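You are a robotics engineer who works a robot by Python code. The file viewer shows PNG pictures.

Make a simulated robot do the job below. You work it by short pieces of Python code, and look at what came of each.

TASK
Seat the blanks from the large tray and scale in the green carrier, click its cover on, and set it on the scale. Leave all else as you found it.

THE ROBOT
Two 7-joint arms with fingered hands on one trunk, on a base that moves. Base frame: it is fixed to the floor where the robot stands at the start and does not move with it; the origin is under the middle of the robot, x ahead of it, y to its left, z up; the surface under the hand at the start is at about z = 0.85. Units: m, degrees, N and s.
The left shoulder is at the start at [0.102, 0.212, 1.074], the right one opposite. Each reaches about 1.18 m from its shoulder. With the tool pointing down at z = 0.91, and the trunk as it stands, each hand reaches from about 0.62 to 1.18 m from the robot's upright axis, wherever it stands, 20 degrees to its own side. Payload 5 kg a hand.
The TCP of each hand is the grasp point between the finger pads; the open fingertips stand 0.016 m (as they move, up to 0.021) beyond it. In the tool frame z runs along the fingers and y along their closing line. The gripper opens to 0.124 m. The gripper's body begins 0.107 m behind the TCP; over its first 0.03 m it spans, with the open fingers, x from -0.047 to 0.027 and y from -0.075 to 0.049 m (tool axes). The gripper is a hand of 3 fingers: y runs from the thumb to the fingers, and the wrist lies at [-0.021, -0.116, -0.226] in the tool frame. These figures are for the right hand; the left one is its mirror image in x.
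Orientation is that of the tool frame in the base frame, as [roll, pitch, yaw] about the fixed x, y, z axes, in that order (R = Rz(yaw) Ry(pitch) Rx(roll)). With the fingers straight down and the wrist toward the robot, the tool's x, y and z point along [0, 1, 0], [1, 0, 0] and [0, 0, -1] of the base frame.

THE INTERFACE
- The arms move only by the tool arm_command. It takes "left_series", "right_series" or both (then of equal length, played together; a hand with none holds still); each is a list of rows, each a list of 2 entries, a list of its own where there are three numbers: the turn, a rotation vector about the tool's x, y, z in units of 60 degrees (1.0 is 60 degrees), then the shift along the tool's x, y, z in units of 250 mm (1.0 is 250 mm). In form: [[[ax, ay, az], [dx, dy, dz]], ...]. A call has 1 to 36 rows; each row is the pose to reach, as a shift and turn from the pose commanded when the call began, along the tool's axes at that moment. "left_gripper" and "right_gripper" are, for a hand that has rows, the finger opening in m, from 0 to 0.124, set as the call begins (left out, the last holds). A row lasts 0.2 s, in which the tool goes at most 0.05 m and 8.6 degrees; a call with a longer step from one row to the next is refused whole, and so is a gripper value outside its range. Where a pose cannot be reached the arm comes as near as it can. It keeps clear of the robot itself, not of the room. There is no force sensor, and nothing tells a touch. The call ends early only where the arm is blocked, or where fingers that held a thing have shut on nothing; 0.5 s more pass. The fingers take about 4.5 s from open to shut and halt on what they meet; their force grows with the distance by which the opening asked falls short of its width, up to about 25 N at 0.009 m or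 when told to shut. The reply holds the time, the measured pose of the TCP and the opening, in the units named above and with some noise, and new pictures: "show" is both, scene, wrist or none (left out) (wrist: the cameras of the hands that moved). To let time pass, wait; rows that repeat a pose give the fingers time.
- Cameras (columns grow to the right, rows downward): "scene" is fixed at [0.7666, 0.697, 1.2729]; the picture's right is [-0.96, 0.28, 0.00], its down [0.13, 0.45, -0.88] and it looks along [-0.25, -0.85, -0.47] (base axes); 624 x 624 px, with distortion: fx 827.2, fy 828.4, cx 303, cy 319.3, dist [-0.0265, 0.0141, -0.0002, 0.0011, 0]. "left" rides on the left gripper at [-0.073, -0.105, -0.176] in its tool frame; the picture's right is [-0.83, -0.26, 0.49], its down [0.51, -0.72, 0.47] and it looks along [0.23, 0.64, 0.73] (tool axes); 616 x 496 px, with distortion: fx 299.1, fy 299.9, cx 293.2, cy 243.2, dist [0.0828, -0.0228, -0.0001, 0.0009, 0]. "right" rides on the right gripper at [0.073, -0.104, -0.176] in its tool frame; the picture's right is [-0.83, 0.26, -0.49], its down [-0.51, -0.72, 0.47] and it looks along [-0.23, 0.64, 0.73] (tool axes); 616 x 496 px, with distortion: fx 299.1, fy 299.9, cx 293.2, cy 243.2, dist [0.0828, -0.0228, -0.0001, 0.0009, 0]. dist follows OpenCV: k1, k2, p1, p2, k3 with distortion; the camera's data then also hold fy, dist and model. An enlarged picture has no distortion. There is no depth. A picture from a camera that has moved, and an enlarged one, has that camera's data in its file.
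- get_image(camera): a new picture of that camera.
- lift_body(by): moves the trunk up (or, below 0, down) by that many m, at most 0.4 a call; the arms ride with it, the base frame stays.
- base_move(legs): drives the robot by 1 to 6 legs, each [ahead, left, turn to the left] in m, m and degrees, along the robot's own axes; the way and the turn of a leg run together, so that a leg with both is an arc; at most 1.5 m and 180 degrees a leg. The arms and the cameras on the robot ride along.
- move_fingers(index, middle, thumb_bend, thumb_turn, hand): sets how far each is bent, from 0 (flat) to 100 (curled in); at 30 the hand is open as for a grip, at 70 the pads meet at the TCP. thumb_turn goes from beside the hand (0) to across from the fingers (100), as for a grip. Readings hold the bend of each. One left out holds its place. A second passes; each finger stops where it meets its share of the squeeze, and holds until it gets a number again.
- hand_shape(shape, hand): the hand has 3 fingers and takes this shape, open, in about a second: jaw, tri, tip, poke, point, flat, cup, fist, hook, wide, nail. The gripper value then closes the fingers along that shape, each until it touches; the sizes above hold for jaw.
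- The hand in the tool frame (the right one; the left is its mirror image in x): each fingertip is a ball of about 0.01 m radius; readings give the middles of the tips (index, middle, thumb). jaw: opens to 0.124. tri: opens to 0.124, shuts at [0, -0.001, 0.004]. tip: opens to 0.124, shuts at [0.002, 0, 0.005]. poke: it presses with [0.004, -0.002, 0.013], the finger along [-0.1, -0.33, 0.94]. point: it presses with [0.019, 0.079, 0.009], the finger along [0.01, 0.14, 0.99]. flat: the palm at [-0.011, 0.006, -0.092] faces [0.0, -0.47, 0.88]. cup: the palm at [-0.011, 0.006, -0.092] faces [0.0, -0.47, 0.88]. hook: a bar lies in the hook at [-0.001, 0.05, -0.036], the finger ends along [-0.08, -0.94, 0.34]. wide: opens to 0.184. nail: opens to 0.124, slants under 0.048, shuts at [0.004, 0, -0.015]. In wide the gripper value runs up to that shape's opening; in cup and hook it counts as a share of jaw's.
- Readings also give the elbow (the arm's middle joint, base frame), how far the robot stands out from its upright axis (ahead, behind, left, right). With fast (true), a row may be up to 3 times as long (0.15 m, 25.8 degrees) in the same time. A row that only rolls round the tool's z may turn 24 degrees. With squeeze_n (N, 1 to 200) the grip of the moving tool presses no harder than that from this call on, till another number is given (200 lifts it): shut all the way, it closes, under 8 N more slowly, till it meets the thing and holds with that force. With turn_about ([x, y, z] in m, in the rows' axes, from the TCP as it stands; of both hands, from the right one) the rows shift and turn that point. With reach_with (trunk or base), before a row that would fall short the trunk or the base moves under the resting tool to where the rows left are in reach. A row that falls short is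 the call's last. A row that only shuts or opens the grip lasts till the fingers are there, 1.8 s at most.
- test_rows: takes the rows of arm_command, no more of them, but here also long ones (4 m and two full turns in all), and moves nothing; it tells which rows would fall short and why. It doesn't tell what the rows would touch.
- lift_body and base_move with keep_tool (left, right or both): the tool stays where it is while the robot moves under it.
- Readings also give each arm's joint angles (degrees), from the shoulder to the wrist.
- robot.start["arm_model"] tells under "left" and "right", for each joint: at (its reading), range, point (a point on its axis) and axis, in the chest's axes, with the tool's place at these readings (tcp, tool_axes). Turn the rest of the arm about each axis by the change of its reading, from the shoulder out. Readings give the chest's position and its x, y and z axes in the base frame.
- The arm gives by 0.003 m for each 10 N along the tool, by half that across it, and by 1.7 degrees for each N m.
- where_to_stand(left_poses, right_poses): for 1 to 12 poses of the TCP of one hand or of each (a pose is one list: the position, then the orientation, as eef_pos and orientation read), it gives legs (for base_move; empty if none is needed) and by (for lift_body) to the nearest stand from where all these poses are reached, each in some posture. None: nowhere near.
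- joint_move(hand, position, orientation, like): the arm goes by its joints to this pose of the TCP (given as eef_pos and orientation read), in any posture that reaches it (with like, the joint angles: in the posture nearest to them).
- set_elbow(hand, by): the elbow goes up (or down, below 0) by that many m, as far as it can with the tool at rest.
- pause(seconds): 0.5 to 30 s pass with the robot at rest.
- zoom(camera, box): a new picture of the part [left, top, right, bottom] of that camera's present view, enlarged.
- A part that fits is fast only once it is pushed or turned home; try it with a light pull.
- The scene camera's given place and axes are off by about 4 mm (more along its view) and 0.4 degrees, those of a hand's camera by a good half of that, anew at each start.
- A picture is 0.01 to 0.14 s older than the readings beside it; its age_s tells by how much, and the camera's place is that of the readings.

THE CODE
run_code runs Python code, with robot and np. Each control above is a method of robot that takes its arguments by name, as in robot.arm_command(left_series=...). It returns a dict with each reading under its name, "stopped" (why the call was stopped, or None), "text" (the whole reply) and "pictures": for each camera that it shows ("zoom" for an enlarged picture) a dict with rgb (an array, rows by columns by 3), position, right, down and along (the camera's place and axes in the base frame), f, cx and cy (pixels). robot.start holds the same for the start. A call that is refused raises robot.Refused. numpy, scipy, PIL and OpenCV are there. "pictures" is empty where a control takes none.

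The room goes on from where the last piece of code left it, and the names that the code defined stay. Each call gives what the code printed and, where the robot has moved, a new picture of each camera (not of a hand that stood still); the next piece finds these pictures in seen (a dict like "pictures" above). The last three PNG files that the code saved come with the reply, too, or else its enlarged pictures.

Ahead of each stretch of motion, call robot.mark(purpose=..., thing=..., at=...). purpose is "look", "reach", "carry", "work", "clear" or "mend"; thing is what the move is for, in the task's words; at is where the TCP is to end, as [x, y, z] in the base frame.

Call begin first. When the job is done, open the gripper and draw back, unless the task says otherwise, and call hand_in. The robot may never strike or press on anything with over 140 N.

Request:
begin()

```text
The code runs in /workdir/runs/start0.
t: 0.0
left_eef_pos: [0.5551, 0.3151, 1.0296]
left_orientation: [179.9, -0.1, 90.0]
left_grip_width: 0.1237
left_shape: jaw
left_bend: [30.0, 30.0, 30.0, 97.0]
left_fingertips: [[-0.009, 0.0711, 0.0044], [0.0157, 0.0715, 0.0047], [-0.0004, -0.0718, 0.0018]]
left_joint angles: [87.7, 63.2, -12.1, 137.3, 74.0, -111.0, 50.4]
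left_elbow: [0.2952, 0.633, 0.9614]
right_eef_pos: [0.6641, -0.2012, 0.9911]
right_orientation: [179.8, -0.1, 90.0]
right_grip_width: 0.1237
right_shape: jaw
right_bend: [30.0, 30.0, 30.0, 97.0]
right_fingertips: [[0.0089, 0.0711, 0.0047], [-0.0151, 0.0722, 0.0056], [0.0002, -0.0723, 0.002]]
right_joint angles: [104.8, 51.4, -42.8, 128.1, -119.1, 105.7, -122.1]
right_elbow: [0.4073, -0.5708, 0.9791]
trunk travel left (down, up): [-0.263, 0.301]
robot x, y, heading: [-0.0008, -0.0012, 0.2]
stands out: [0.759, 0.299, 0.731, 0.662]
chest position: [0.0861, -0.0003, 1.0853]
chest axes: [[0.8012, 0.0, -0.5984], [0.0, 1.0, 0.0], [0.5984, 0.0, 0.8012]]
at 0 s; pictures: scene, right, left
```

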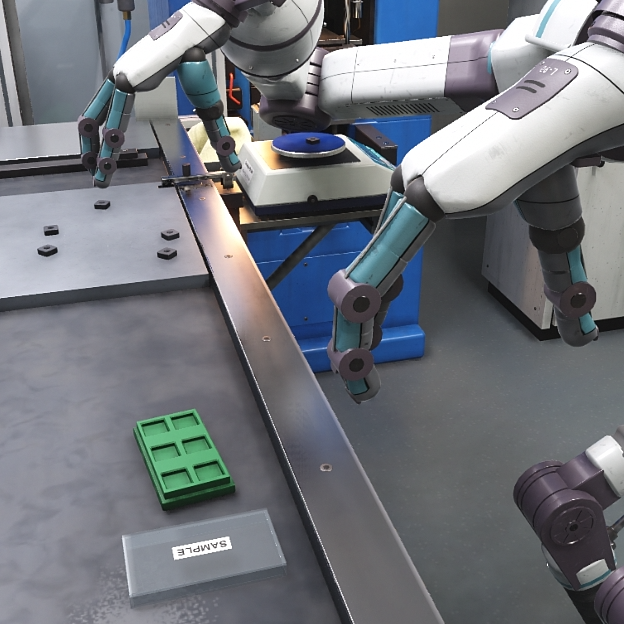

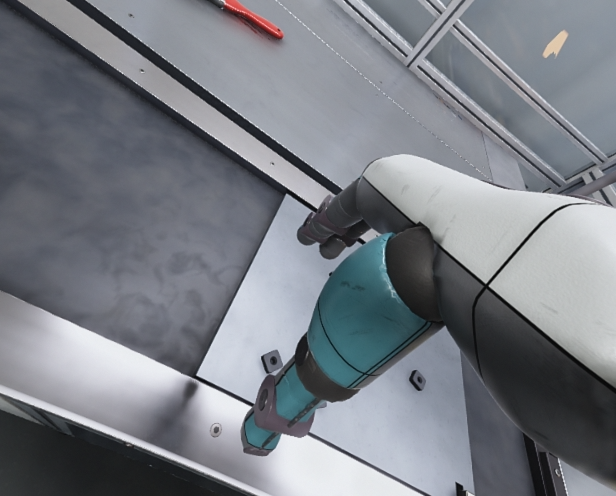

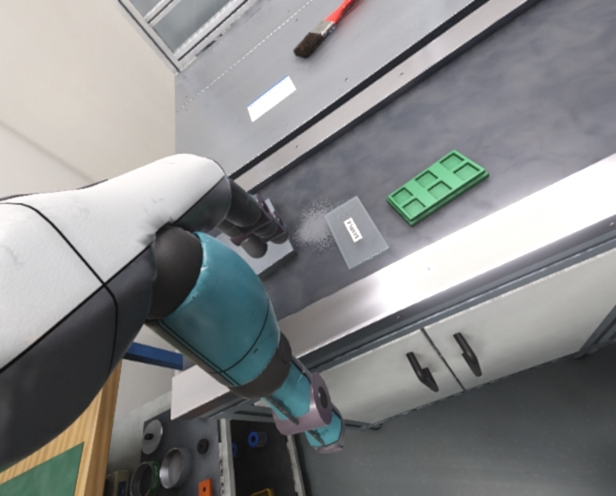

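```python
import numpy as np, cv2, json
from PIL import Image
print(robot.start.keys())
for k,v in robot.start['pictures'].items():
    print(k,{a:(b if a!='rgb' else b.shape) for a,b in v.items()})
print(robot.start['arm_model'])
def Z(cam,box,name=None):
    r=robot.zoom(camera=cam,box=box)
    p=r['pictures']['zoom']
    if name: Image.fromarray(p['rgb']).save(name)
    return p
z1=Z('scene',[0,150,220,370],'z1.png')
z2=Z('scene',[210,90,420,300],'z2.png')
z3=Z('scene',[100,400,310,610],'z3.png')
print({a:(b if a!='rgb' else b.shape) for a,b in z1.items()})
```

```text
dict_keys(['stopped', 'text', 't', 'left_eef_pos', 'left_orientation', 'left_grip_width', 'left_shape', 'left_bend', 'left_fingertips', 'left_joint angles', 'left_elbow', 'right_eef_pos', 'right_orientation', 'right_grip_width', 'right_shape', 'right_bend', 'right_fingertips', 'right_joint angles', 'right_elbow', 'trunk travel left (down, up)', 'robot x, y, heading', 'stands out', 'chest position', 'chest axes', 'pictures', 'arm_model'])
scene {'position': array([0.7666, 0.697 , 1.2729]), 'right': array([-0.9594,  0.2819,  0.    ]), 'down': array([ 0.1333,  0.4535, -0.8812]), 'along': array([-0.2485, -0.8455, -0.4727]), 'f': 827.2, 'cx': 303.0, 'cy': 319.3, 'fy': 828.4, 'dist': array([-0.0265,  0.0141, -0.0002,  0.0011,  0.    ]), 'model': 'radial', 'age_s': 0.073, 'rgb': (624, 624, 3)}
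right {'position': array([ 0.559 , -0.1299,  1.1661]), 'right': array([ 0.2602, -0.8302,  0.493 ]), 'down': array([-0.7213, -0.5065, -0.4723]), 'along': array([ 0.6418, -0.2327, -0.7307]), 'f': 299.1, 'cx': 293.2, 'cy': 243.2, 'fy': 299.9, 'dist': array([ 0.0828, -0.0228, -0.0001,  0.0009,  0.    ]), 'model': 'radial', 'age_s': 0.036, 'rgb': (496, 616, 3)}
left {'position': array([0.4523, 0.2422, 1.2065]), 'right': array([-0.2632, -0.83  , -0.4919]), 'down': array([-0.7213,  0.5078, -0.471 ]), 'along': array([ 0.6407,  0.2308, -0.7323]), 'f': 299.1, 'cx': 293.2, 'cy': 243.2, 'fy': 299.9, 'dist': array([ 0.0828, -0.0228, -0.0001,  0.0009,  0.    ]), 'model': 'radial', 'age_s': 0.016, 'rgb': (496, 616, 3)}
{'left': {'at': [87.7, 63.22, -12.1, 137.27, 74.02, -110.97, 50.44], 'range': [[-66.0, 170.0], [-23.0, 147.0], [-147.0, 147.0], [2.0, 144.0], [-164.0, 164.0], [-115.0, 115.0], [-172.0, 172.0]], 'point': [[0.02, 0.1279, 0.0], [0.02, 0.2117, 0.0], [0.0846, 0.3398, -0.0026], [0.2435, 0.6354, 0.0262], [0.2354, 0.5529, 0.1461], [0.1822, 0.3368, 0.3477], [0.235, 0.3368, 0.3323]], 'axis': [[0.0, -1.0, 0.0], [0.0401, 0.0, 0.9992], [-0.4503, -0.8927, 0.018], [0.8638, -0.4406, -0.2445], [0.1773, 0.7199, -0.6711], [-0.2157, -0.6369, -0.7402], [-0.9601, 0.0, 0.2797]], 'slides': [False, False, False, False, False, False, False], 'tcp': [0.4099, 0.3154, 0.2363], 'tool_axes': [[0.0, 1.0, 0.0], [0.8012, 0.0, 0.5984], [0.5984, 0.0, -0.8012]]}, 'right': {'at': [104.8, 51.41, -42.76, 128.14, -119.08, 105.66, -122.1], 'range': [[-66.0, 170.0], [-23.0, 147.0], [-147.0, 147.0], [2.0, 144.0], [-164.0, 164.0], [-115.0, 115.0], [-172.0, 172.0]], 'point': [[0.02, -0.128, 0.0], [0.02, -0.2117, 0.0], [0.1065, -0.3239, 0.0229], [0.3202, -0.5705, 0.1066], [0.328, -0.4679, 0.2099], [0.293, -0.2229, 0.38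], [0.3458, -0.2229, 0.3647]], 'axis': [[0.0, -1.0, 0.0], [0.2555, 0.0, -0.9668], [0.603, -0.7817, 0.1594], [-0.7283, -0.458, 0.5097], [-0.1164, 0.8158, 0.5666], [-0.2362, 0.5313, -0.8136], [0.9603, -0.0001, -0.2788]], 'slides': [False, False, False, False, False, False, False], 'tcp': [0.5208, -0.2016, 0.2689], 'tool_axes': [[0.0001, 1.0, 0.0], [0.8006, 0.0, 0.5992], [0.5992, -0.0001, -0.8006]]}}
{'position': array([0.7666, 0.697 , 1.2729]), 'right': array([-0.9594,  0.2819,  0.    ]), 'down': array([ 0.1333,  0.4535, -0.8812]), 'along': array([-0.2485, -0.8455, -0.4727]), 'f': 2328.9, 'cx': 857.7, 'cy': 479.4, 'age_s': 0.073, 'rgb': (624, 624, 3)}
at 0 s; pictures: z1.png, z2.png, z3.png
```

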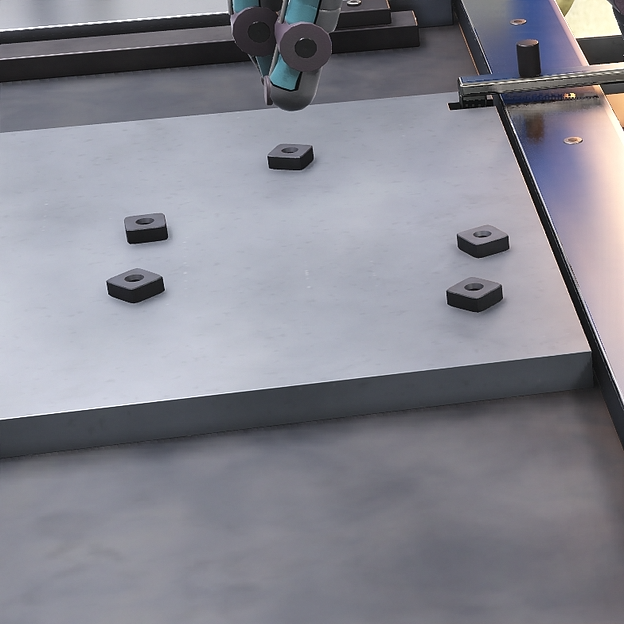

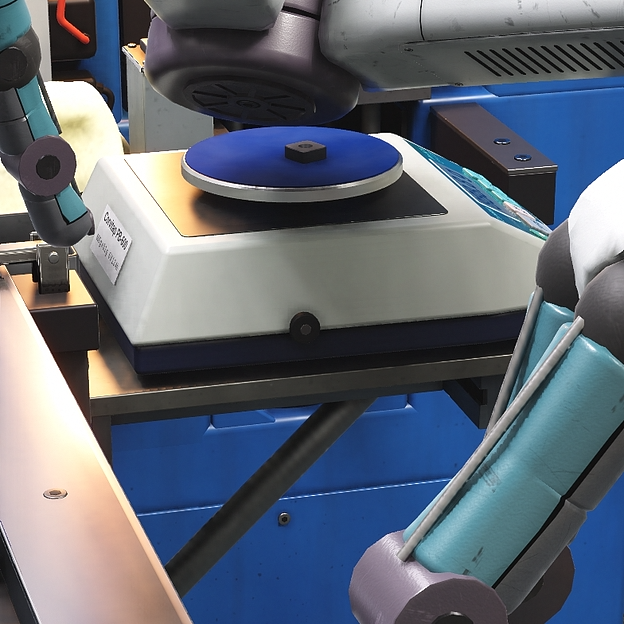

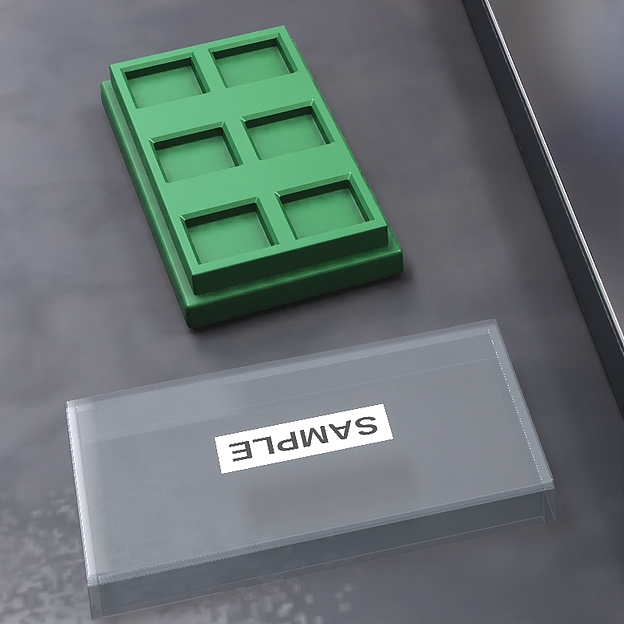

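```python
from scipy.spatial.transform import Rotation as Rot
def ray(p,u,v):
    if 'dist' in p and p['dist'] is not None:
        K=np.array([[p['f'],0,p['cx']],[0,p.get('fy',p['f']),p['cy']],[0,0,1]])
        x,y=cv2.undistortPoints(np.array([[[u,v]]],float),K,np.array(p['dist']))[0,0]
    else:
        x=(u-p['cx'])/p['f']; y=(v-p['cy'])/p.get('fy',p['f'])
    d=np.array(p['along'])+x*np.array(p['right'])+y*np.array(p['down'])
    return np.array(p['position']),d/np.linalg.norm(d)
def onz(p,u,v,z):
    o,d=ray(p,u,v); return o+d*(z-o[2])/d[2]
def proj(p,X):
    X=np.atleast_2d(X)-np.array(p['position'])
    z=X@np.array(p['along']); x=X@np.array(p['right'])/z; y=X@np.array(p['down'])/z
    if 'dist' in p and p['dist'] is not None:
        k1,k2,p1,p2,k3=p['dist']; r2=x*x+y*y; c=1+k1*r2+k2*r2**2+k3*r2**3
        x,y=x*c+2*p1*x*y+p2*(r2+2*x*x), y*c+p1*(r2+2*y*y)+2*p2*x*y
    return np.c_[p['cx']+p['f']*x,p['cy']+p.get('fy',p['f'])*y]
def tri(*obs):
    A=np.zeros((3,3));b=np.zeros(3);rs=[]
    for p,u,v in obs:
        o,d=ray(p,u,v);M=np.eye(3)-np.outer(d,d);A+=M;b+=M@o;rs.append((o,M))
    X=np.linalg.solve(A,b)
    return X,[round(float(np.linalg.norm(M@(X-o))),4) for o,M in rs]
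np.set_printoptions(precision=4,suppress=True,linewidth=150)
l1=Z('left',[380,130,500,250],'z1.png')
l2=Z('left',[200,170,400,320],'z2.png')
r1=Z('right',[180,300,480,496],'z3.png')
for p in (l1,l2,r1): print({a:(b if a!='rgb' else b.shape) for a,b in p.items()})
```

```text
{'position': array([0.4523, 0.2422, 1.2065]), 'right': array([-0.2632, -0.83  , -0.4919]), 'down': array([-0.7213,  0.5078, -0.471 ]), 'along': array([ 0.6407,  0.2308, -0.7323]), 'f': 1271.7, 'cx': -298.5, 'cy': 471.7, 'age_s': 0.016, 'rgb': (500, 616, 3)}
{'position': array([0.4523, 0.2422, 1.2065]), 'right': array([-0.2632, -0.83  , -0.4919]), 'down': array([-0.7213,  0.5078, -0.471 ]), 'along': array([ 0.6407,  0.2308, -0.7323]), 'f': 929.5, 'cx': 287.6, 'cy': 244.6, 'age_s': 0.016, 'rgb': (500, 616, 3)}
{'position': array([ 0.559 , -0.1299,  1.1661]), 'right': array([ 0.2602, -0.8302,  0.493 ]), 'down': array([-0.7213, -0.5065, -0.4723]), 'along': array([ 0.6418, -0.2327, -0.7307]), 'f': 629.1, 'cx': 235.0, 'cy': -21.6, 'age_s': 0.036, 'rgb': (500, 616, 3)}
at 0 s; pictures: z1.png, z2.png, z3.png
```

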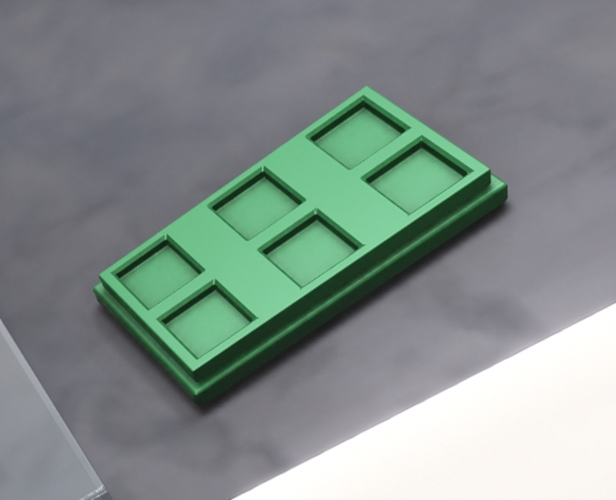

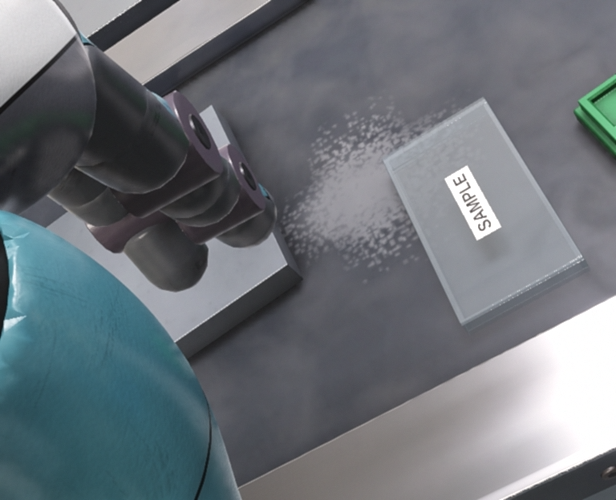

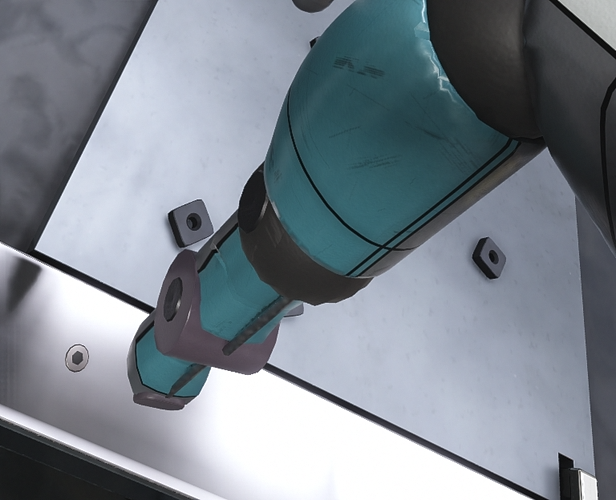

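```python
zc=Z('scene',[127,400,241,514],'z1.png')
rb1=Z('right',[247,337,297,387],'z2.png')
rb2=Z('right',[393,356,443,406],'z3.png')
```

```text
at 0 s; pictures: z1.png, z2.png, z3.png
```

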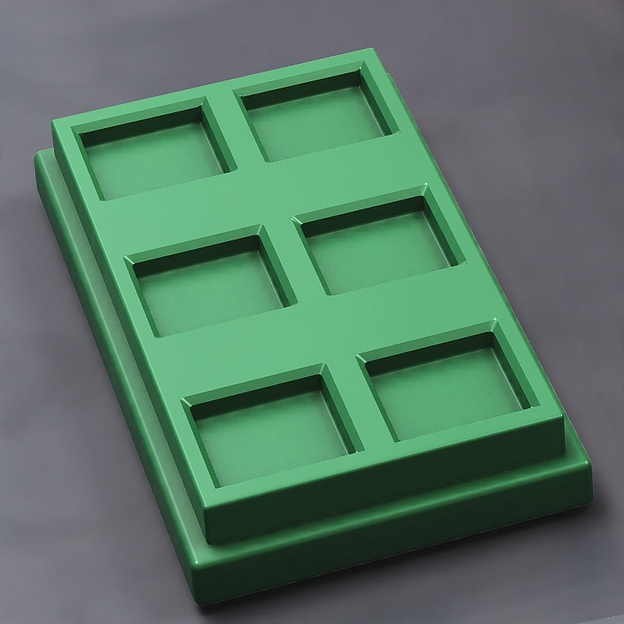

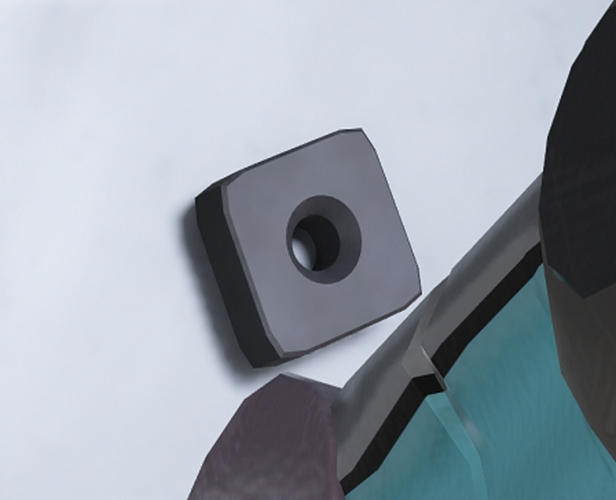

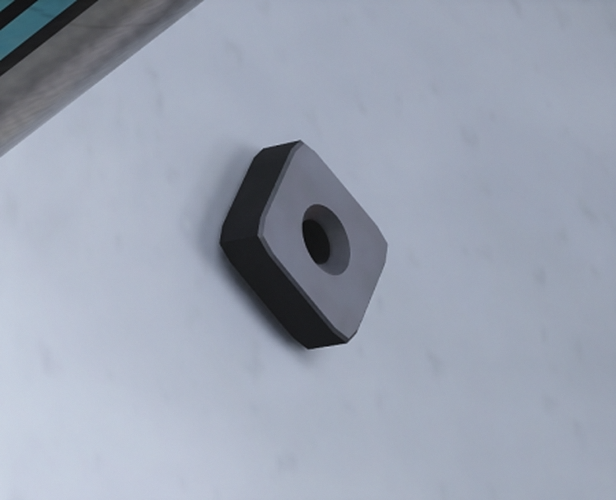

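```python
sa=Z('scene',[125,200,215,290],'z1.png')
sb=Z('scene',[25,180,115,270],'z2.png')
sc=Z('scene',[265,100,355,190],'z3.png')
```

```text
at 0 s; pictures: z1.png, z2.png, z3.png
```

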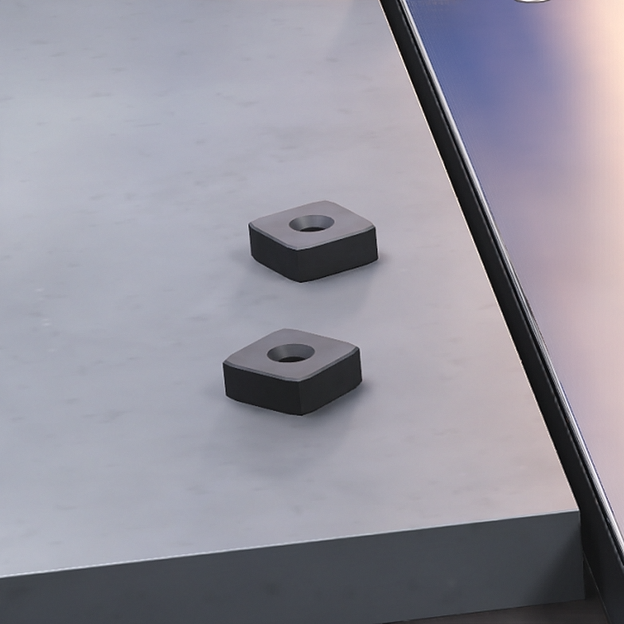

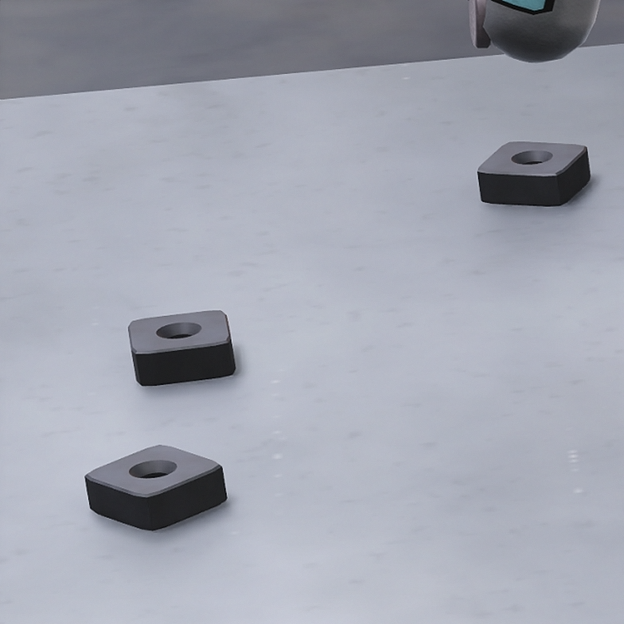

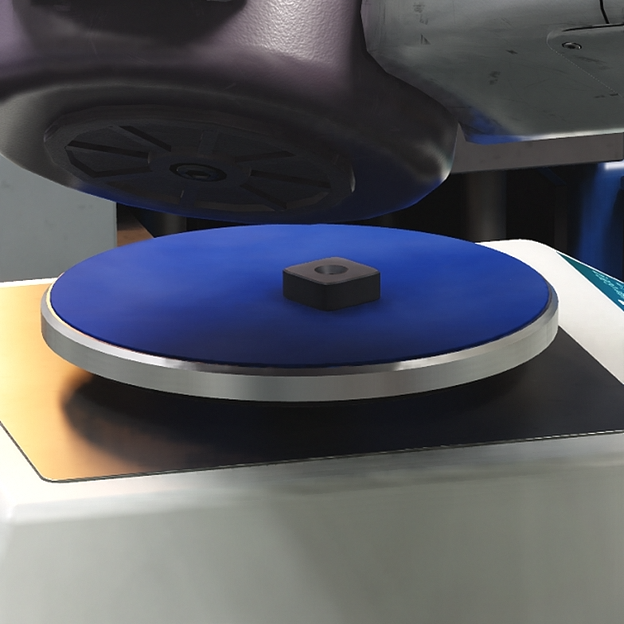

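```python
cc=[]
for a,b in [((52,121),(367,86)),((373,48),(491,169)),((565,415),(193,372)),((204,508),(99,276))]:
    X,e=tri((zc,*a),(l1,*b)); cc.append(X); print(X,e)
cc=np.array(cc);print([np.linalg.norm(cc[i]-cc[(i+1)%4]) for i in range(4)])
print('base bottom',tri((zc,593,500),(l1,199,406)))
print('cover')
for a,b in [((67,402),(484,98)),((496,320),(584,258)),((554,487),(462,324)),((88,586),(384,161))]:
    print(tri((z3,*a),(l2,*b)))
print('blanks')
print(tri((sa,290,353),(rb1,323,239)))
print(tri((sb,532,157),(rb2,326,239)))
print('tray corner',tri((sa,579,511),(r1,34,250)))
S=robot.start['pictures']
print('screw',tri((S['scene'],229,256),(r1,77,357)))
```

```text
[0.741  0.0997 0.8644] [0.0025, 0.0025]
[0.6895 0.0944 0.8646] [0.0024, 0.0024]
[0.6795 0.1937 0.8649] [0.0025, 0.0025]
[0.7312 0.1987 0.8643] [0.0024, 0.0024]
[np.float64(0.0517646446058758), np.float64(0.09984482118643552), np.float64(0.05199245847905321), np.float64(0.09951418464922401)]
base bottom (array([0.6767, 0.1964, 0.851 ]), [0.0026, 0.0026])
cover
(array([0.7663, 0.2324, 0.861 ]), [0.0025, 0.0025])
(array([0.6606, 0.2334, 0.861 ]), [0.0025, 0.0025])
(array([0.6618, 0.2912, 0.8599]), [0.0029, 0.0029])
(array([0.7676, 0.2899, 0.8589]), [0.0026, 0.0026])
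blanks
(array([ 0.6657, -0.2469,  0.868 ]), [0.0022, 0.0022])
(array([ 0.7296, -0.4505,  0.8672]), [0.0031, 0.0031])
tray corner (array([ 0.6263, -0.1813,  0.8608]), [0.0019, 0.0019])
screw (array([ 0.5945, -0.2162,  0.8648]), [0.0022, 0.0022])
at 0 s; pictures: none, as the robot has not moved
```

```python
def Rm(o): return Rot.from_euler('xyz',o,degrees=True).as_matrix()
def tips(r,h):
    return np.array(r[h+'_eef_pos'])+np.array(r[h+'_fingertips'])@Rm(r[h+'_orientation']).T
st=robot.start
for h in ('left','right'):
    print(h,tips(st,h),proj(S['scene'],tips(st,h)),proj(S[h],tips(st,h)))
def drawballs(p,Xs,name,r=0.01):
    im=p['rgb'].copy()
    for X in Xs:
        uv=proj(p,X)[0]; z=(X-p['position'])@p['along']
        # true silhouette
        d=X-p['position'];D=np.linalg.norm(d);d/=D
        a=np.cross(d,[0,0,1]);a/=np.linalg.norm(a);b=np.cross(d,a)
        t=np.linspace(0,2*np.pi,60)
        pts=proj(p,X+r*(np.outer(np.cos(t),a)+np.outer(np.sin(t),b)))
        for q in pts: cv2.circle(im,(int(round(q[0])),int(round(q[1]))),1,(255,0,0),-1)
    Image.fromarray(im).save(name)
t1=Z('scene',[305,320,409,424]); drawballs(t1,tips(st,'left'),'z1.png')
t2=Z('scene',[520,270,624,374]); drawballs(t2,tips(st,'left'),'z2.png')
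t3=Z('scene',[70,70,250,250]); drawballs(t3,tips(st,'right'),'z3.png')
```

```text
left [[0.6262 0.3061 1.0253]
 [0.6266 0.3308 1.0251]
 [0.4833 0.3147 1.0277]] [[345.0123 357.4082]
 [358.6997 379.7281]
 [568.8686 327.3283]] [[282.0057 234.3405]
 [259.1235 248.5556]
 [329.2785 424.5853]]
right [[ 0.7352 -0.1923  0.9867]
 [ 0.7363 -0.2163  0.9857]
 [ 0.5918 -0.201   0.9888]] [[ 99.7743 175.9882]
 [ 97.2923 170.2624]
 [227.7001 160.1477]] [[303.8252 230.7293]
 [325.8135 244.3832]
 [256.9068 419.9715]]
at 0 s; pictures: z1.png, z2.png, z3.png
```

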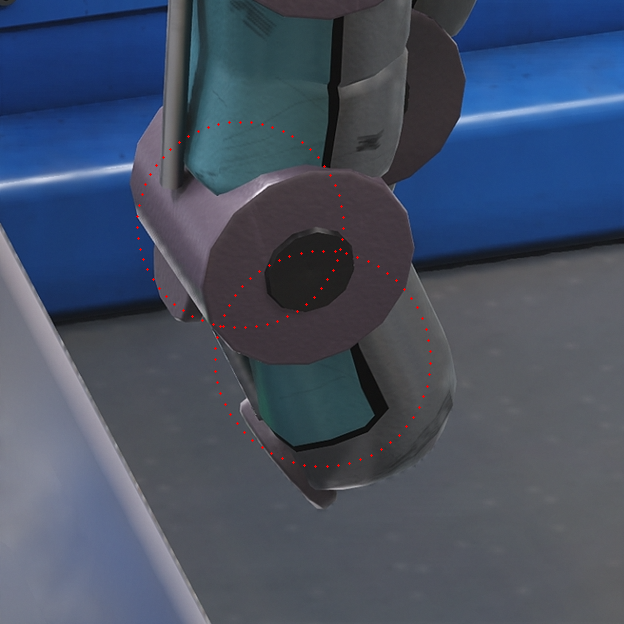

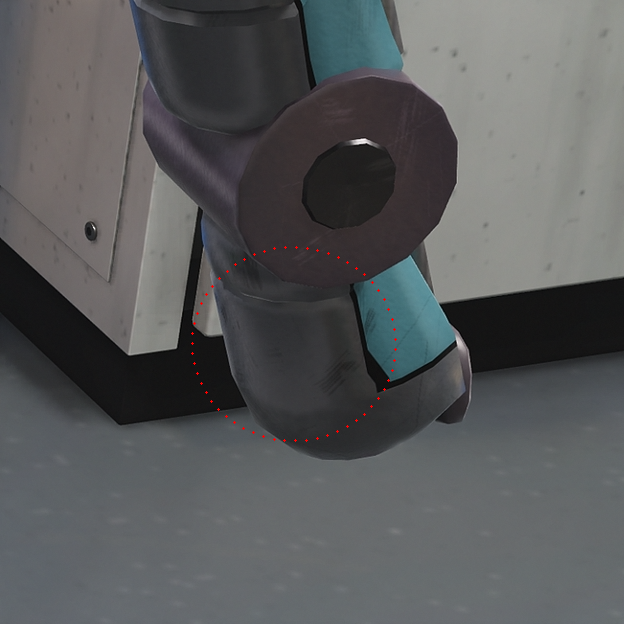

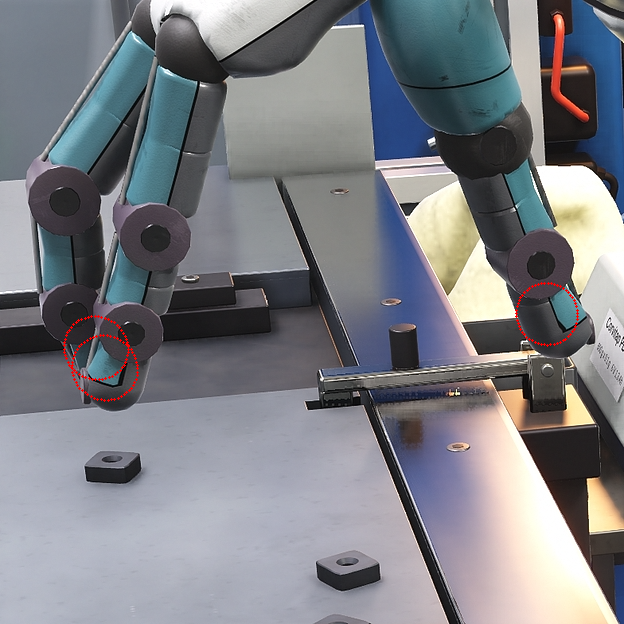

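```python
t4=Z('scene',[75,145,130,200]); drawballs(t4,tips(st,'right'),'a.png')
t5=Z('scene',[203,133,258,188]); drawballs(t5,tips(st,'right'),'b.png')
def cat(names,out):
    ims=[Image.open(n) for n in names]
    W=sum(i.width for i in ims);H=max(i.height for i in ims)
    o=Image.new('RGB',(W,H));x=0
    for i in ims:o.paste(i,(x,0));x+=i.width
    o.save(out)
t6=Z('right',[282,205,362,269]); drawballs(t6,tips(st,'right'),'c.png')
t7=Z('right',[220,392,300,462]); drawballs(t7,tips(st,'right'),'d.png')
t8=Z('left',[228,205,308,269]); drawballs(t8,tips(st,'left'),'e.png')
t9=Z('left',[288,392,368,462]); drawballs(t9,tips(st,'left'),'f.png')
cat(['a.png','b.png'],'z1.png');cat(['c.png','d.png'],'z2.png');cat(['e.png','f.png'],'z3.png')
```

```text
at 0 s; pictures: z1.png, z2.png, z3.png
```

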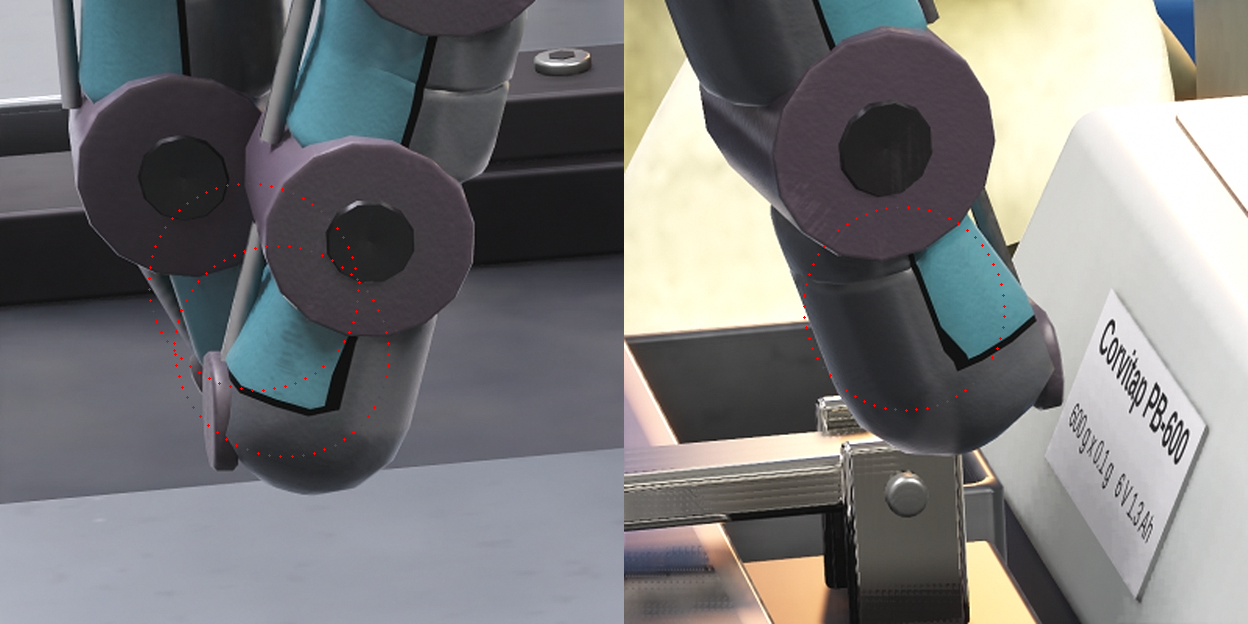

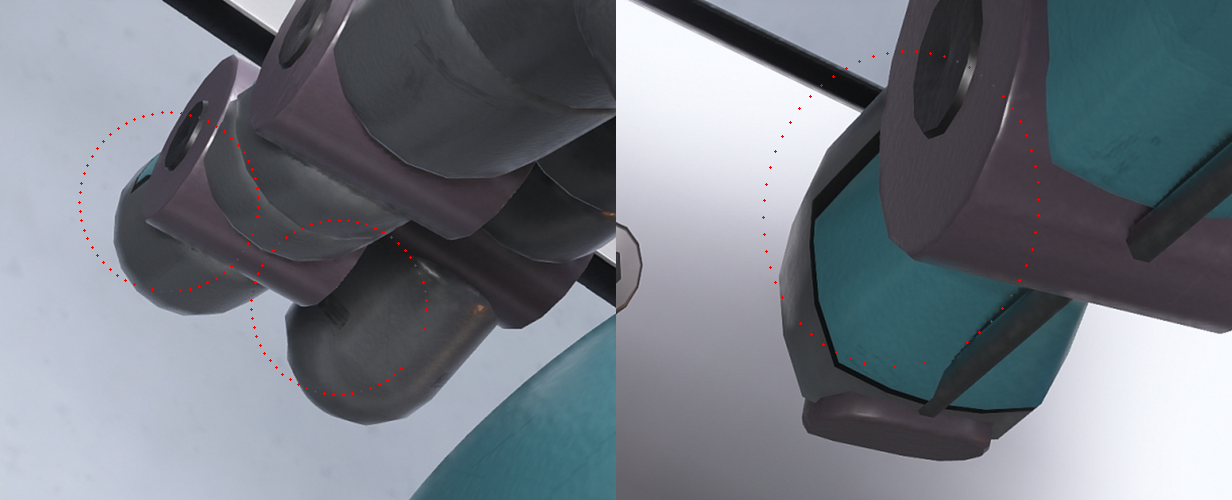

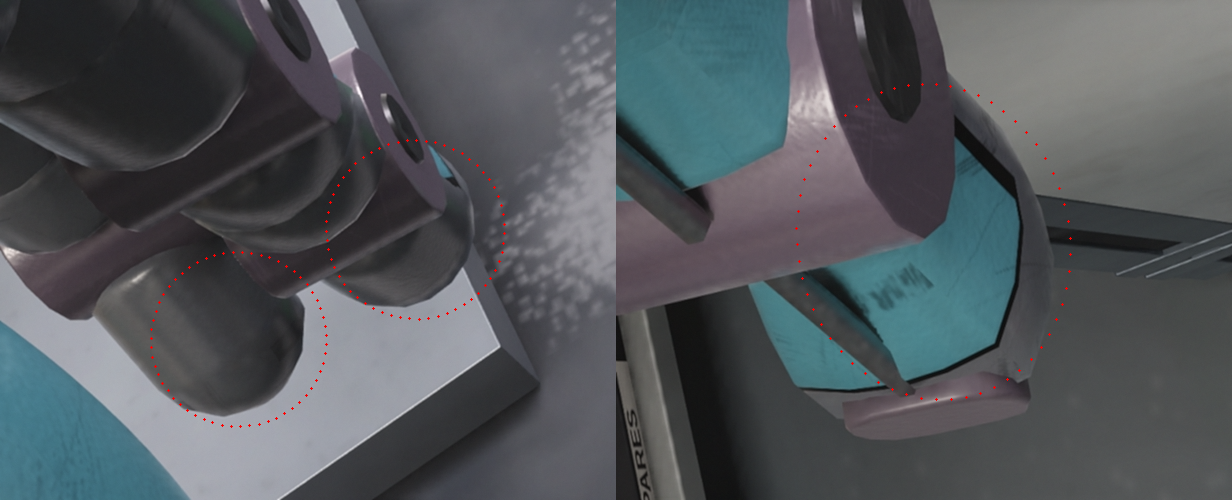

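```python
from scipy.optimize import least_squares
CAL={'scene':np.zeros(6),'left':np.zeros(6),'right':np.zeros(6)}
def cor(p,cam,c=None):
    c=CAL[cam] if c is None else c
    R=np.c_[p['right'],p['down'],p['along']]
    U,_,Vt=np.linalg.svd(R);R=U@Vt
    R2=R@Rot.from_rotvec(c[:3]).as_matrix()
    q=dict(p);q['position']=np.array(p['position'])+R@c[3:];q['right'],q['down'],q['along']=R2.T
    return q
TL,TR=tips(st,'left'),tips(st,'right')
SPH=[(t4,'scene',TR[0],[(305,493),(270,487),(350,489),(385,467),(405,432),(240,470)],0),
(t5,'scene',TR[2],[(226,410),(266,441),(316,454),(356,449),(391,427)],1),
(t1,'scene',TL[1],[(455,395),(445,432),(410,467),(370,485),(340,489)],0),
(t2,'scene',TL[2],[(245,405),(275,439),(320,457),(350,460),(385,452),(425,432)],1),
(t6,'right',TR[0],[(114,240),(118,202),(127,280),(155,306),(190,315),(225,310)],0),
(t6,'right',TR[1],[(287,360),(288,320),(300,392),(330,415),(365,424),(405,417)],0),
(t7,'right',TR[2],[(163,280),(169,345),(188,398),(419,412)],1),
(t8,'left',TL[0],[(473,235),(470,205),(458,273),(432,298),(400,306),(365,302)],0),
(t8,'left',TL[1],[(303,345),(304,315),(290,380),(262,405),(225,415),(187,409)],0),
(t9,'left',TL[2],[(439,280),(432,325),(414,375),(184,392)],1)]
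PTS={}
for i,(a,b) in enumerate([((52,121),(367,86)),((373,48),(491,169)),((565,415),(193,372)),((204,508),(99,276))]):
    PTS['car%d'%i]=[(zc,'scene',a),(l1,'left',b)]
for i,(a,b) in enumerate([((67,402),(484,98)),((496,320),(584,258))]):
    PTS['cov%d'%i]=[(z3,'scene',a),(l2,'left',b)]
PTS['b1']=[(sa,'scene',(290,353)),(rb1,'right',(323,239))]
PTS['b5']=[(sb,'scene',(532,157)),(rb2,'right',(326,239))]
PTS['trayc']=[(sa,'scene',(579,511)),(r1,'right',(34,250))]
def ba(ws=0.0007,wp=0.0003,verbose=True):
    names=list(CAL)
    def res(x,pr=False):
        C={n:x[6*i:6*i+6] for i,n in enumerate(names)};r=[]
        for n in names:
            k=1 if n=='scene' else .6
            r+=list(C[n][:3]/np.radians(.3*k))+list(C[n][3:]/(.003*k))
        r+=list((x[18:20]-.01)/.001)
        for p,cam,X,uv,k in SPH:
            q=cor(p,cam,C[cam]);e=[]
            for u,v in uv:
                o,d=ray(q,u,v);e.append(np.linalg.norm(np.cross(X-o,d))-x[18+k])
            if pr:print(cam,np.round(np.array(e)*1e3,1))
            r+=list(np.array(e)/ws/(1.5 if k==0 else 3))
        for n,ob in PTS.items():
            qs=[(cor(p,cam,C[cam]),*uv) for p,cam,uv in ob]
            X,e=tri(*qs)
            if pr:print(n,X,e)
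            for q in qs:
                o,d=ray(*q);r+=list(np.cross(X-o,d)/wp)
        return np.array(r)
    x0=np.r_[np.concatenate([CAL[n] for n in names]),.01,.01]
    s=least_squares(res,x0,x_scale=.001)
    for i,n in enumerate(names):
        CAL[n]=s.x[6*i:6*i+6];print(n,np.degrees(CAL[n][:3]),CAL[n][3:]*1e3)
    print(s.x[18:])
    if verbose:res(s.x,True)
ba()
```

```text
scene [ 0.2091 -0.1674  0.2201] [-1.3683 -0.3999  2.6877]
left [ 0.0358  0.109  -0.0979] [ 1.7297  0.6028 -0.06  ]
right [ 0.1113 -0.1498 -0.0025] [-2.3115 -3.0122  0.7983]
[0.0094 0.0109]
scene [-0.1  0.3  0.   0.  -0.2  0.6]
scene [-0.2 -0.5 -0.3  0.   0.2]
scene [-0.1  0.1 -0.1  0.2  0.6]
scene [-1.3 -1.1 -0.9 -0.5 -0.2  0.8]
right [-0.3 -0.1 -0.1 -0.1 -0.2 -0.2]
right [-0.1 -0.3  0.3  0.3  0.5  0.7]
right [0.5 0.9 1.4 1. ]
left [-0.7 -0.8 -0.6 -0.3 -0.4 -0.2]
left [ 0.2  0.5  0.2  0.  -0.2 -0.2]
left [0.4 0.8 1.4 1.7]
car0 [0.7422 0.0961 0.8646] [0.0, 0.0]
car1 [0.6906 0.0907 0.8647] [0.0001, 0.0001]
car2 [0.6803 0.1903 0.8649] [0.0001, 0.0001]
car3 [0.7321 0.1954 0.8644] [0.0001, 0.0001]
cov0 [0.7672 0.229  0.861 ] [0.0, 0.0]
cov1 [0.6613 0.23   0.861 ] [0.0001, 0.0001]
b1 [ 0.6677 -0.2408  0.8748] [0.0, 0.0]
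b5 [ 0.731  -0.4402  0.8746] [0.0, 0.0]
trayc [ 0.6288 -0.1766  0.8675] [0.0, 0.0]
at 0 s; pictures: none, as the robot has not moved
```

```python
def ortho(p,cam,c,z,half=0.02,n=400,grid=0.005):
    q=cor(p,cam)
    hx,hy=(half,half) if np.isscalar(half) else half
    s=2*max(hx,hy)/n; nx=int(round(2*hx/s));ny=int(round(2*hy/s))
    # image: up = +x, left = +y
    I,J=np.mgrid[0:nx,0:ny]
    X=np.c_[(c[0]+hx-I*s).ravel(),(c[1]+hy-J*s).ravel(),np.full(nx*ny,z)]
    uv=proj(q,X).reshape(nx,ny,2).astype(np.float32)
    im=cv2.remap(p['rgb'],uv[...,0],uv[...,1],cv2.INTER_LINEAR)
    if grid:
        for a in np.arange(-int(hx/grid),int(hx/grid)+1)*grid:
            for b in np.arange(-int(hy/grid),int(hy/grid)+1)*grid:
                cv2.circle(im,(int(round((hy-b)/s)),int(round((hx-a)/s))),1 if (a or b) else 2,(255,0,0),-1)
    return im
ZB=0.8747
B={}
for n,p,uv in [('b1',sa,(290,353)),('b2',sa,(312,223)),('b3',sb,(153,469)),('b4',sb,(178,331)),('b5',sb,(532,157))]:
    B[n]=onz(cor(p,'scene'),*uv,ZB);print(n,B[n])
ims=[ortho(rb1,'right',B['b1'],ZB,.015,300),ortho(rb2,'right',B['b5'],ZB,.015,300)]+[ortho(sa if n in('b1','b2') else sb,'scene',B[n],ZB,.015,300) for n in B]
ims.append(ims[0]*0)
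Image.fromarray(np.vstack([np.hstack(ims[:4]),np.hstack(ims[4:])])).save('z1.png')
C0=np.array([0.7113,0.1431]);ZC=0.8647
Image.fromarray(np.hstack([ortho(zc,'scene',C0,ZC,(.04,.06),720),ortho(l1,'left',C0,ZC,(.04,.06),720)])).save('z2.png')
o,d=ray(cor(sc,'scene'),331,269)
for z in (0.86,0.88,0.9,0.92,0.94):
    X=o+d*(z-o[2])/d[2];print(z,X,(X-o)@sc['along']/sc['f']*np.array([98,518,35]))
print((B['b1']-o)@sa['along']/sa['f']*np.array([139,47]))
```

```text
b1 [ 0.6677 -0.241   0.8747]
b2 [ 0.6552 -0.3007  0.8747]
b3 [ 0.808  -0.2943  0.8747]
b4 [ 0.8023 -0.3619  0.8747]
b5 [ 0.7309 -0.4399  0.8747]
0.86 [ 0.34   -0.7085  0.86  ] [0.0255 0.1347 0.0091]
0.88 [ 0.3608 -0.6404  0.88  ] [0.0242 0.1281 0.0087]
0.9 [ 0.3815 -0.5724  0.9   ] [0.023  0.1216 0.0082]
0.92 [ 0.4022 -0.5043  0.92  ] [0.0218 0.1151 0.0078]
0.94 [ 0.423  -0.4362  0.94  ] [0.0205 0.1085 0.0073]
[0.0244 0.0083]
at 0 s; pictures: z1.png, z2.png
```

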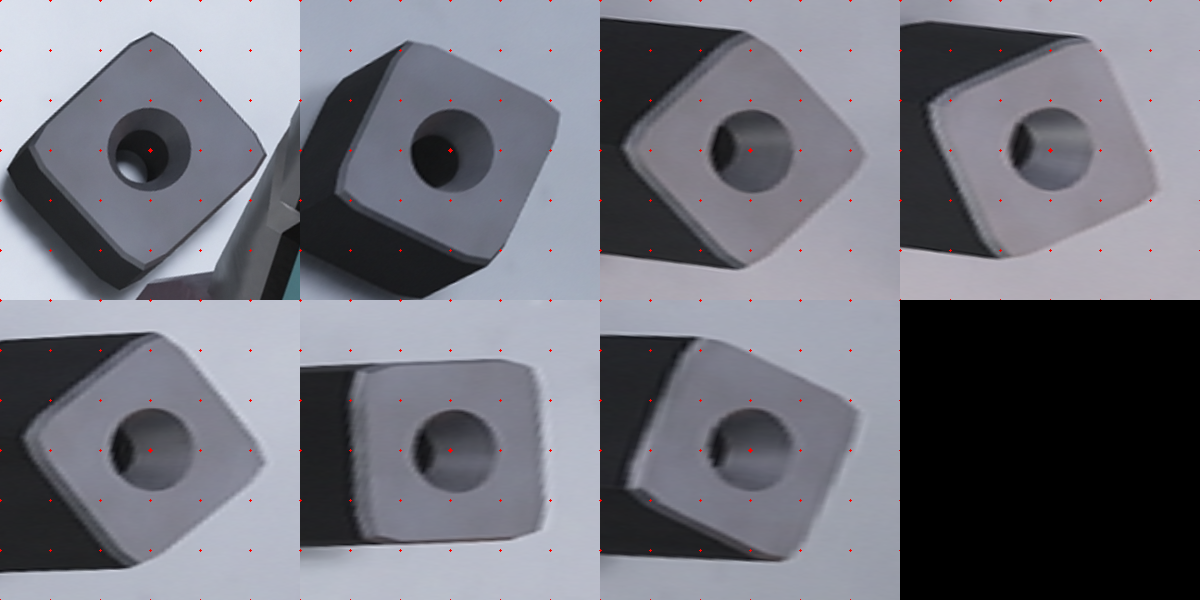

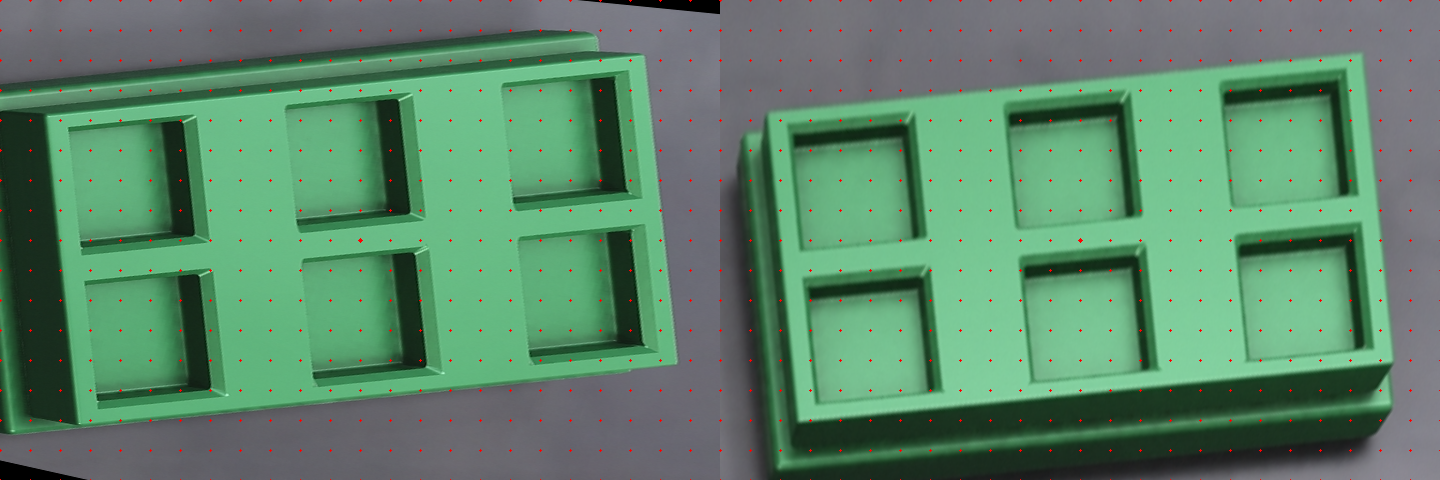

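```python
def Rdown(a):  # tool z down, tool y at heading a (deg)
    return Rm([180,0,90+a])
def row(p0,R0,p,R):
    return [list(map(float,np.degrees(Rot.from_matrix(R0.T@R).as_rotvec())/60)),list(map(float,R0.T@(np.array(p)-p0)/.25))]
p0=np.array(st['right_eef_pos']);R0=Rdown(0)
for n,p,a in [('b1',[.668,-.241,.875],44),('car96',[.72,.18,.87],96),('car6',[.72,.18,.87],6),('b4',[.80,-.36,.875],2),('b4',[.80,-.36,.875],92),('b5',[.73,-.44,.875],65),('scale',[.36,-.64,.885],-60),('scale',[.36,-.64,.885],30),('scale',[.36,-.64,.885],0)]:
    r=robot.test_rows(right_series=[row(p0,R0,p,Rdown(a))]);print(n,a,r['text'])
print(r)
AM=st['arm_model']
def fk(h,q,chp,chR):
    m=AM[h];R=np.eye(3);t=np.zeros(3);pts=[]
    for i in range(7):
        P=np.array(m['point'][i]);ax=np.array(m['axis'][i]);ax/=np.linalg.norm(ax)
        pts.append(R@P+t)
        Ri=Rot.from_rotvec(ax*np.radians(q[i]-m['at'][i])).as_matrix()
        t=t+R@(P-Ri@P);R=R@Ri
    tcp=R@np.array(m['tcp'])+t;Rt=R@np.array(m['tool_axes']).T
    return chp+chR@tcp,chR@Rt,chp+np.array(pts)@chR.T
chp=np.array(st['chest position']);chR=np.array(st['chest axes']).T
print(fk('right',st['right_joint angles'],chp,chR))
```

```text
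b1 44 every row is in reach
right fingertips at the last pose, as now bent (base frame): [[0.713, -0.186, 0.87], [0.731, -0.203, 0.869], [0.616, -0.291, 0.872]]
car96 96 right hand would fall short: row 1 (row 1: joint 7 at its end (1 is at the shoulder); short by 0.124 m and 30.0 degrees; another posture of the arm reaches the last pose; with reach_with the robot looks for a place from which the rows are in reach)
right fingertips at the last pose, as now bent (base frame): [[0.703, 0.249, 0.865], [0.728, 0.253, 0.864], [0.727, 0.108, 0.867]]
car6 6 every row is in reach
right fingertips at the last pose, as now bent (base frame): [[0.789, 0.196, 0.865], [0.793, 0.171, 0.864], [0.648, 0.172, 0.867]]
b4 2 every row is in reach
right fingertips at the last pose, as now bent (base frame): [[0.87, -0.349, 0.87], [0.872, -0.374, 0.869], [0.728, -0.363, 0.872]]
b4 92 right hand would fall short: row 1 (row 1: joint 7 at its end (1 is at the shoulder); short by 0.14 m and 53.0 degrees; another posture of the arm reaches the last pose; with reach_with the robot looks for a place from which the rows are in reach)
right fingertips at the last pose, as now bent (base frame): [[0.788, -0.29, 0.87], [0.813, -0.288, 0.869], [0.802, -0.432, 0.872]]
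b5 65 right hand would fall short: row 1 (row 1: joint 7 at its end (1 is at the shoulder); short by 0.133 m and 31.0 degrees; another posture of the arm reaches the last pose; with reach_with the robot looks for a place from which the rows are in reach)
right fingertips at the last pose, as now bent (base frame): [[0.752, -0.372, 0.87], [0.775, -0.382, 0.869], [0.699, -0.506, 0.872]]
scale -60 right hand would fall short: row 1 (row 1: joint 4 at its end (1 is at the shoulder); short by 0.237 m and 26.0 degrees; another posture of the arm reaches the last pose; with reach_with the robot looks for a place from which the rows are in reach)
right fingertips at the last pose, as now bent (base frame): [[0.403, -0.697, 0.88], [0.382, -0.711, 0.879], [0.324, -0.578, 0.882]]
scale 30 right hand would fall short: row 1 (row 1: joint 7 at its end (1 is at the shoulder); short by 0.221 m and 12.0 degrees; another posture of the arm reaches the last pose; with reach_with the robot looks for a place from which the rows are in reach)
right fingertips at the last pose, as now bent (base frame): [[0.417, -0.597, 0.88], [0.43, -0.618, 0.879], [0.297, -0.676, 0.882]]
scale 0 right hand would fall short: row 1 (row 1: joint 7 at its end (1 is at the shoulder); short by 0.071 m and 0.0 degrees; another posture of the arm reaches the last pose; with reach_with the robot looks for a place from which the rows are in reach)
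right fingertips at the last pose, as now bent (base frame): [[0.431, -0.631, 0.88], [0.432, -0.656, 0.879], [0.288, -0.64, 0.882]]
{'stopped': None, 'text': 'right hand would fall short: row 1 (row 1: joint 7 at its end (1 is at the shoulder); short by 0.071 m and 0.0 degrees; another posture of the arm reaches the last pose; with reach_with the robot looks for a place from which the rows are in reach)\nright fingertips at the last pose, as now bent (base frame): [[0.431, -0.631, 0.88], [0.432, -0.656, 0.879], [0.288, -0.64, 0.882]]', 'right hand would fall short': 'row 1 (row 1: joint 7 at its end (1 is at the shoulder); short by 0.071 m and 0.0 degrees; another posture of the arm reaches the last pose; with reach_with the robot looks for a place from which the rows are in reach)', 'right fingertips at the last pose, as now bent (base frame)': [[0.431, -0.631, 0.88], [0.432, -0.656, 0.879], [0.288, -0.64, 0.882]], 'pictures': {}}
(array([ 0.6644, -0.2021,  0.9888]), array([[ 0.0009,  1.    ,  0.    ],
       [ 1.    , -0.0008, -0.0008],
       [-0.0008,  0.    , -1.    ]]), array([[ 0.1021, -0.1283,  1.0733],
       [ 0.1021, -0.212 ,  1.0733],
       [ 0.1851, -0.3242,  1.0399],
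       [ 0.4065, -0.5707,  0.9791],
       [ 0.4747, -0.4681,  1.0571],
       [ 0.5486, -0.2231,  1.2142],
       [ 0.5817, -0.2232,  1.1703]]))
at 0 s; pictures: scene
```

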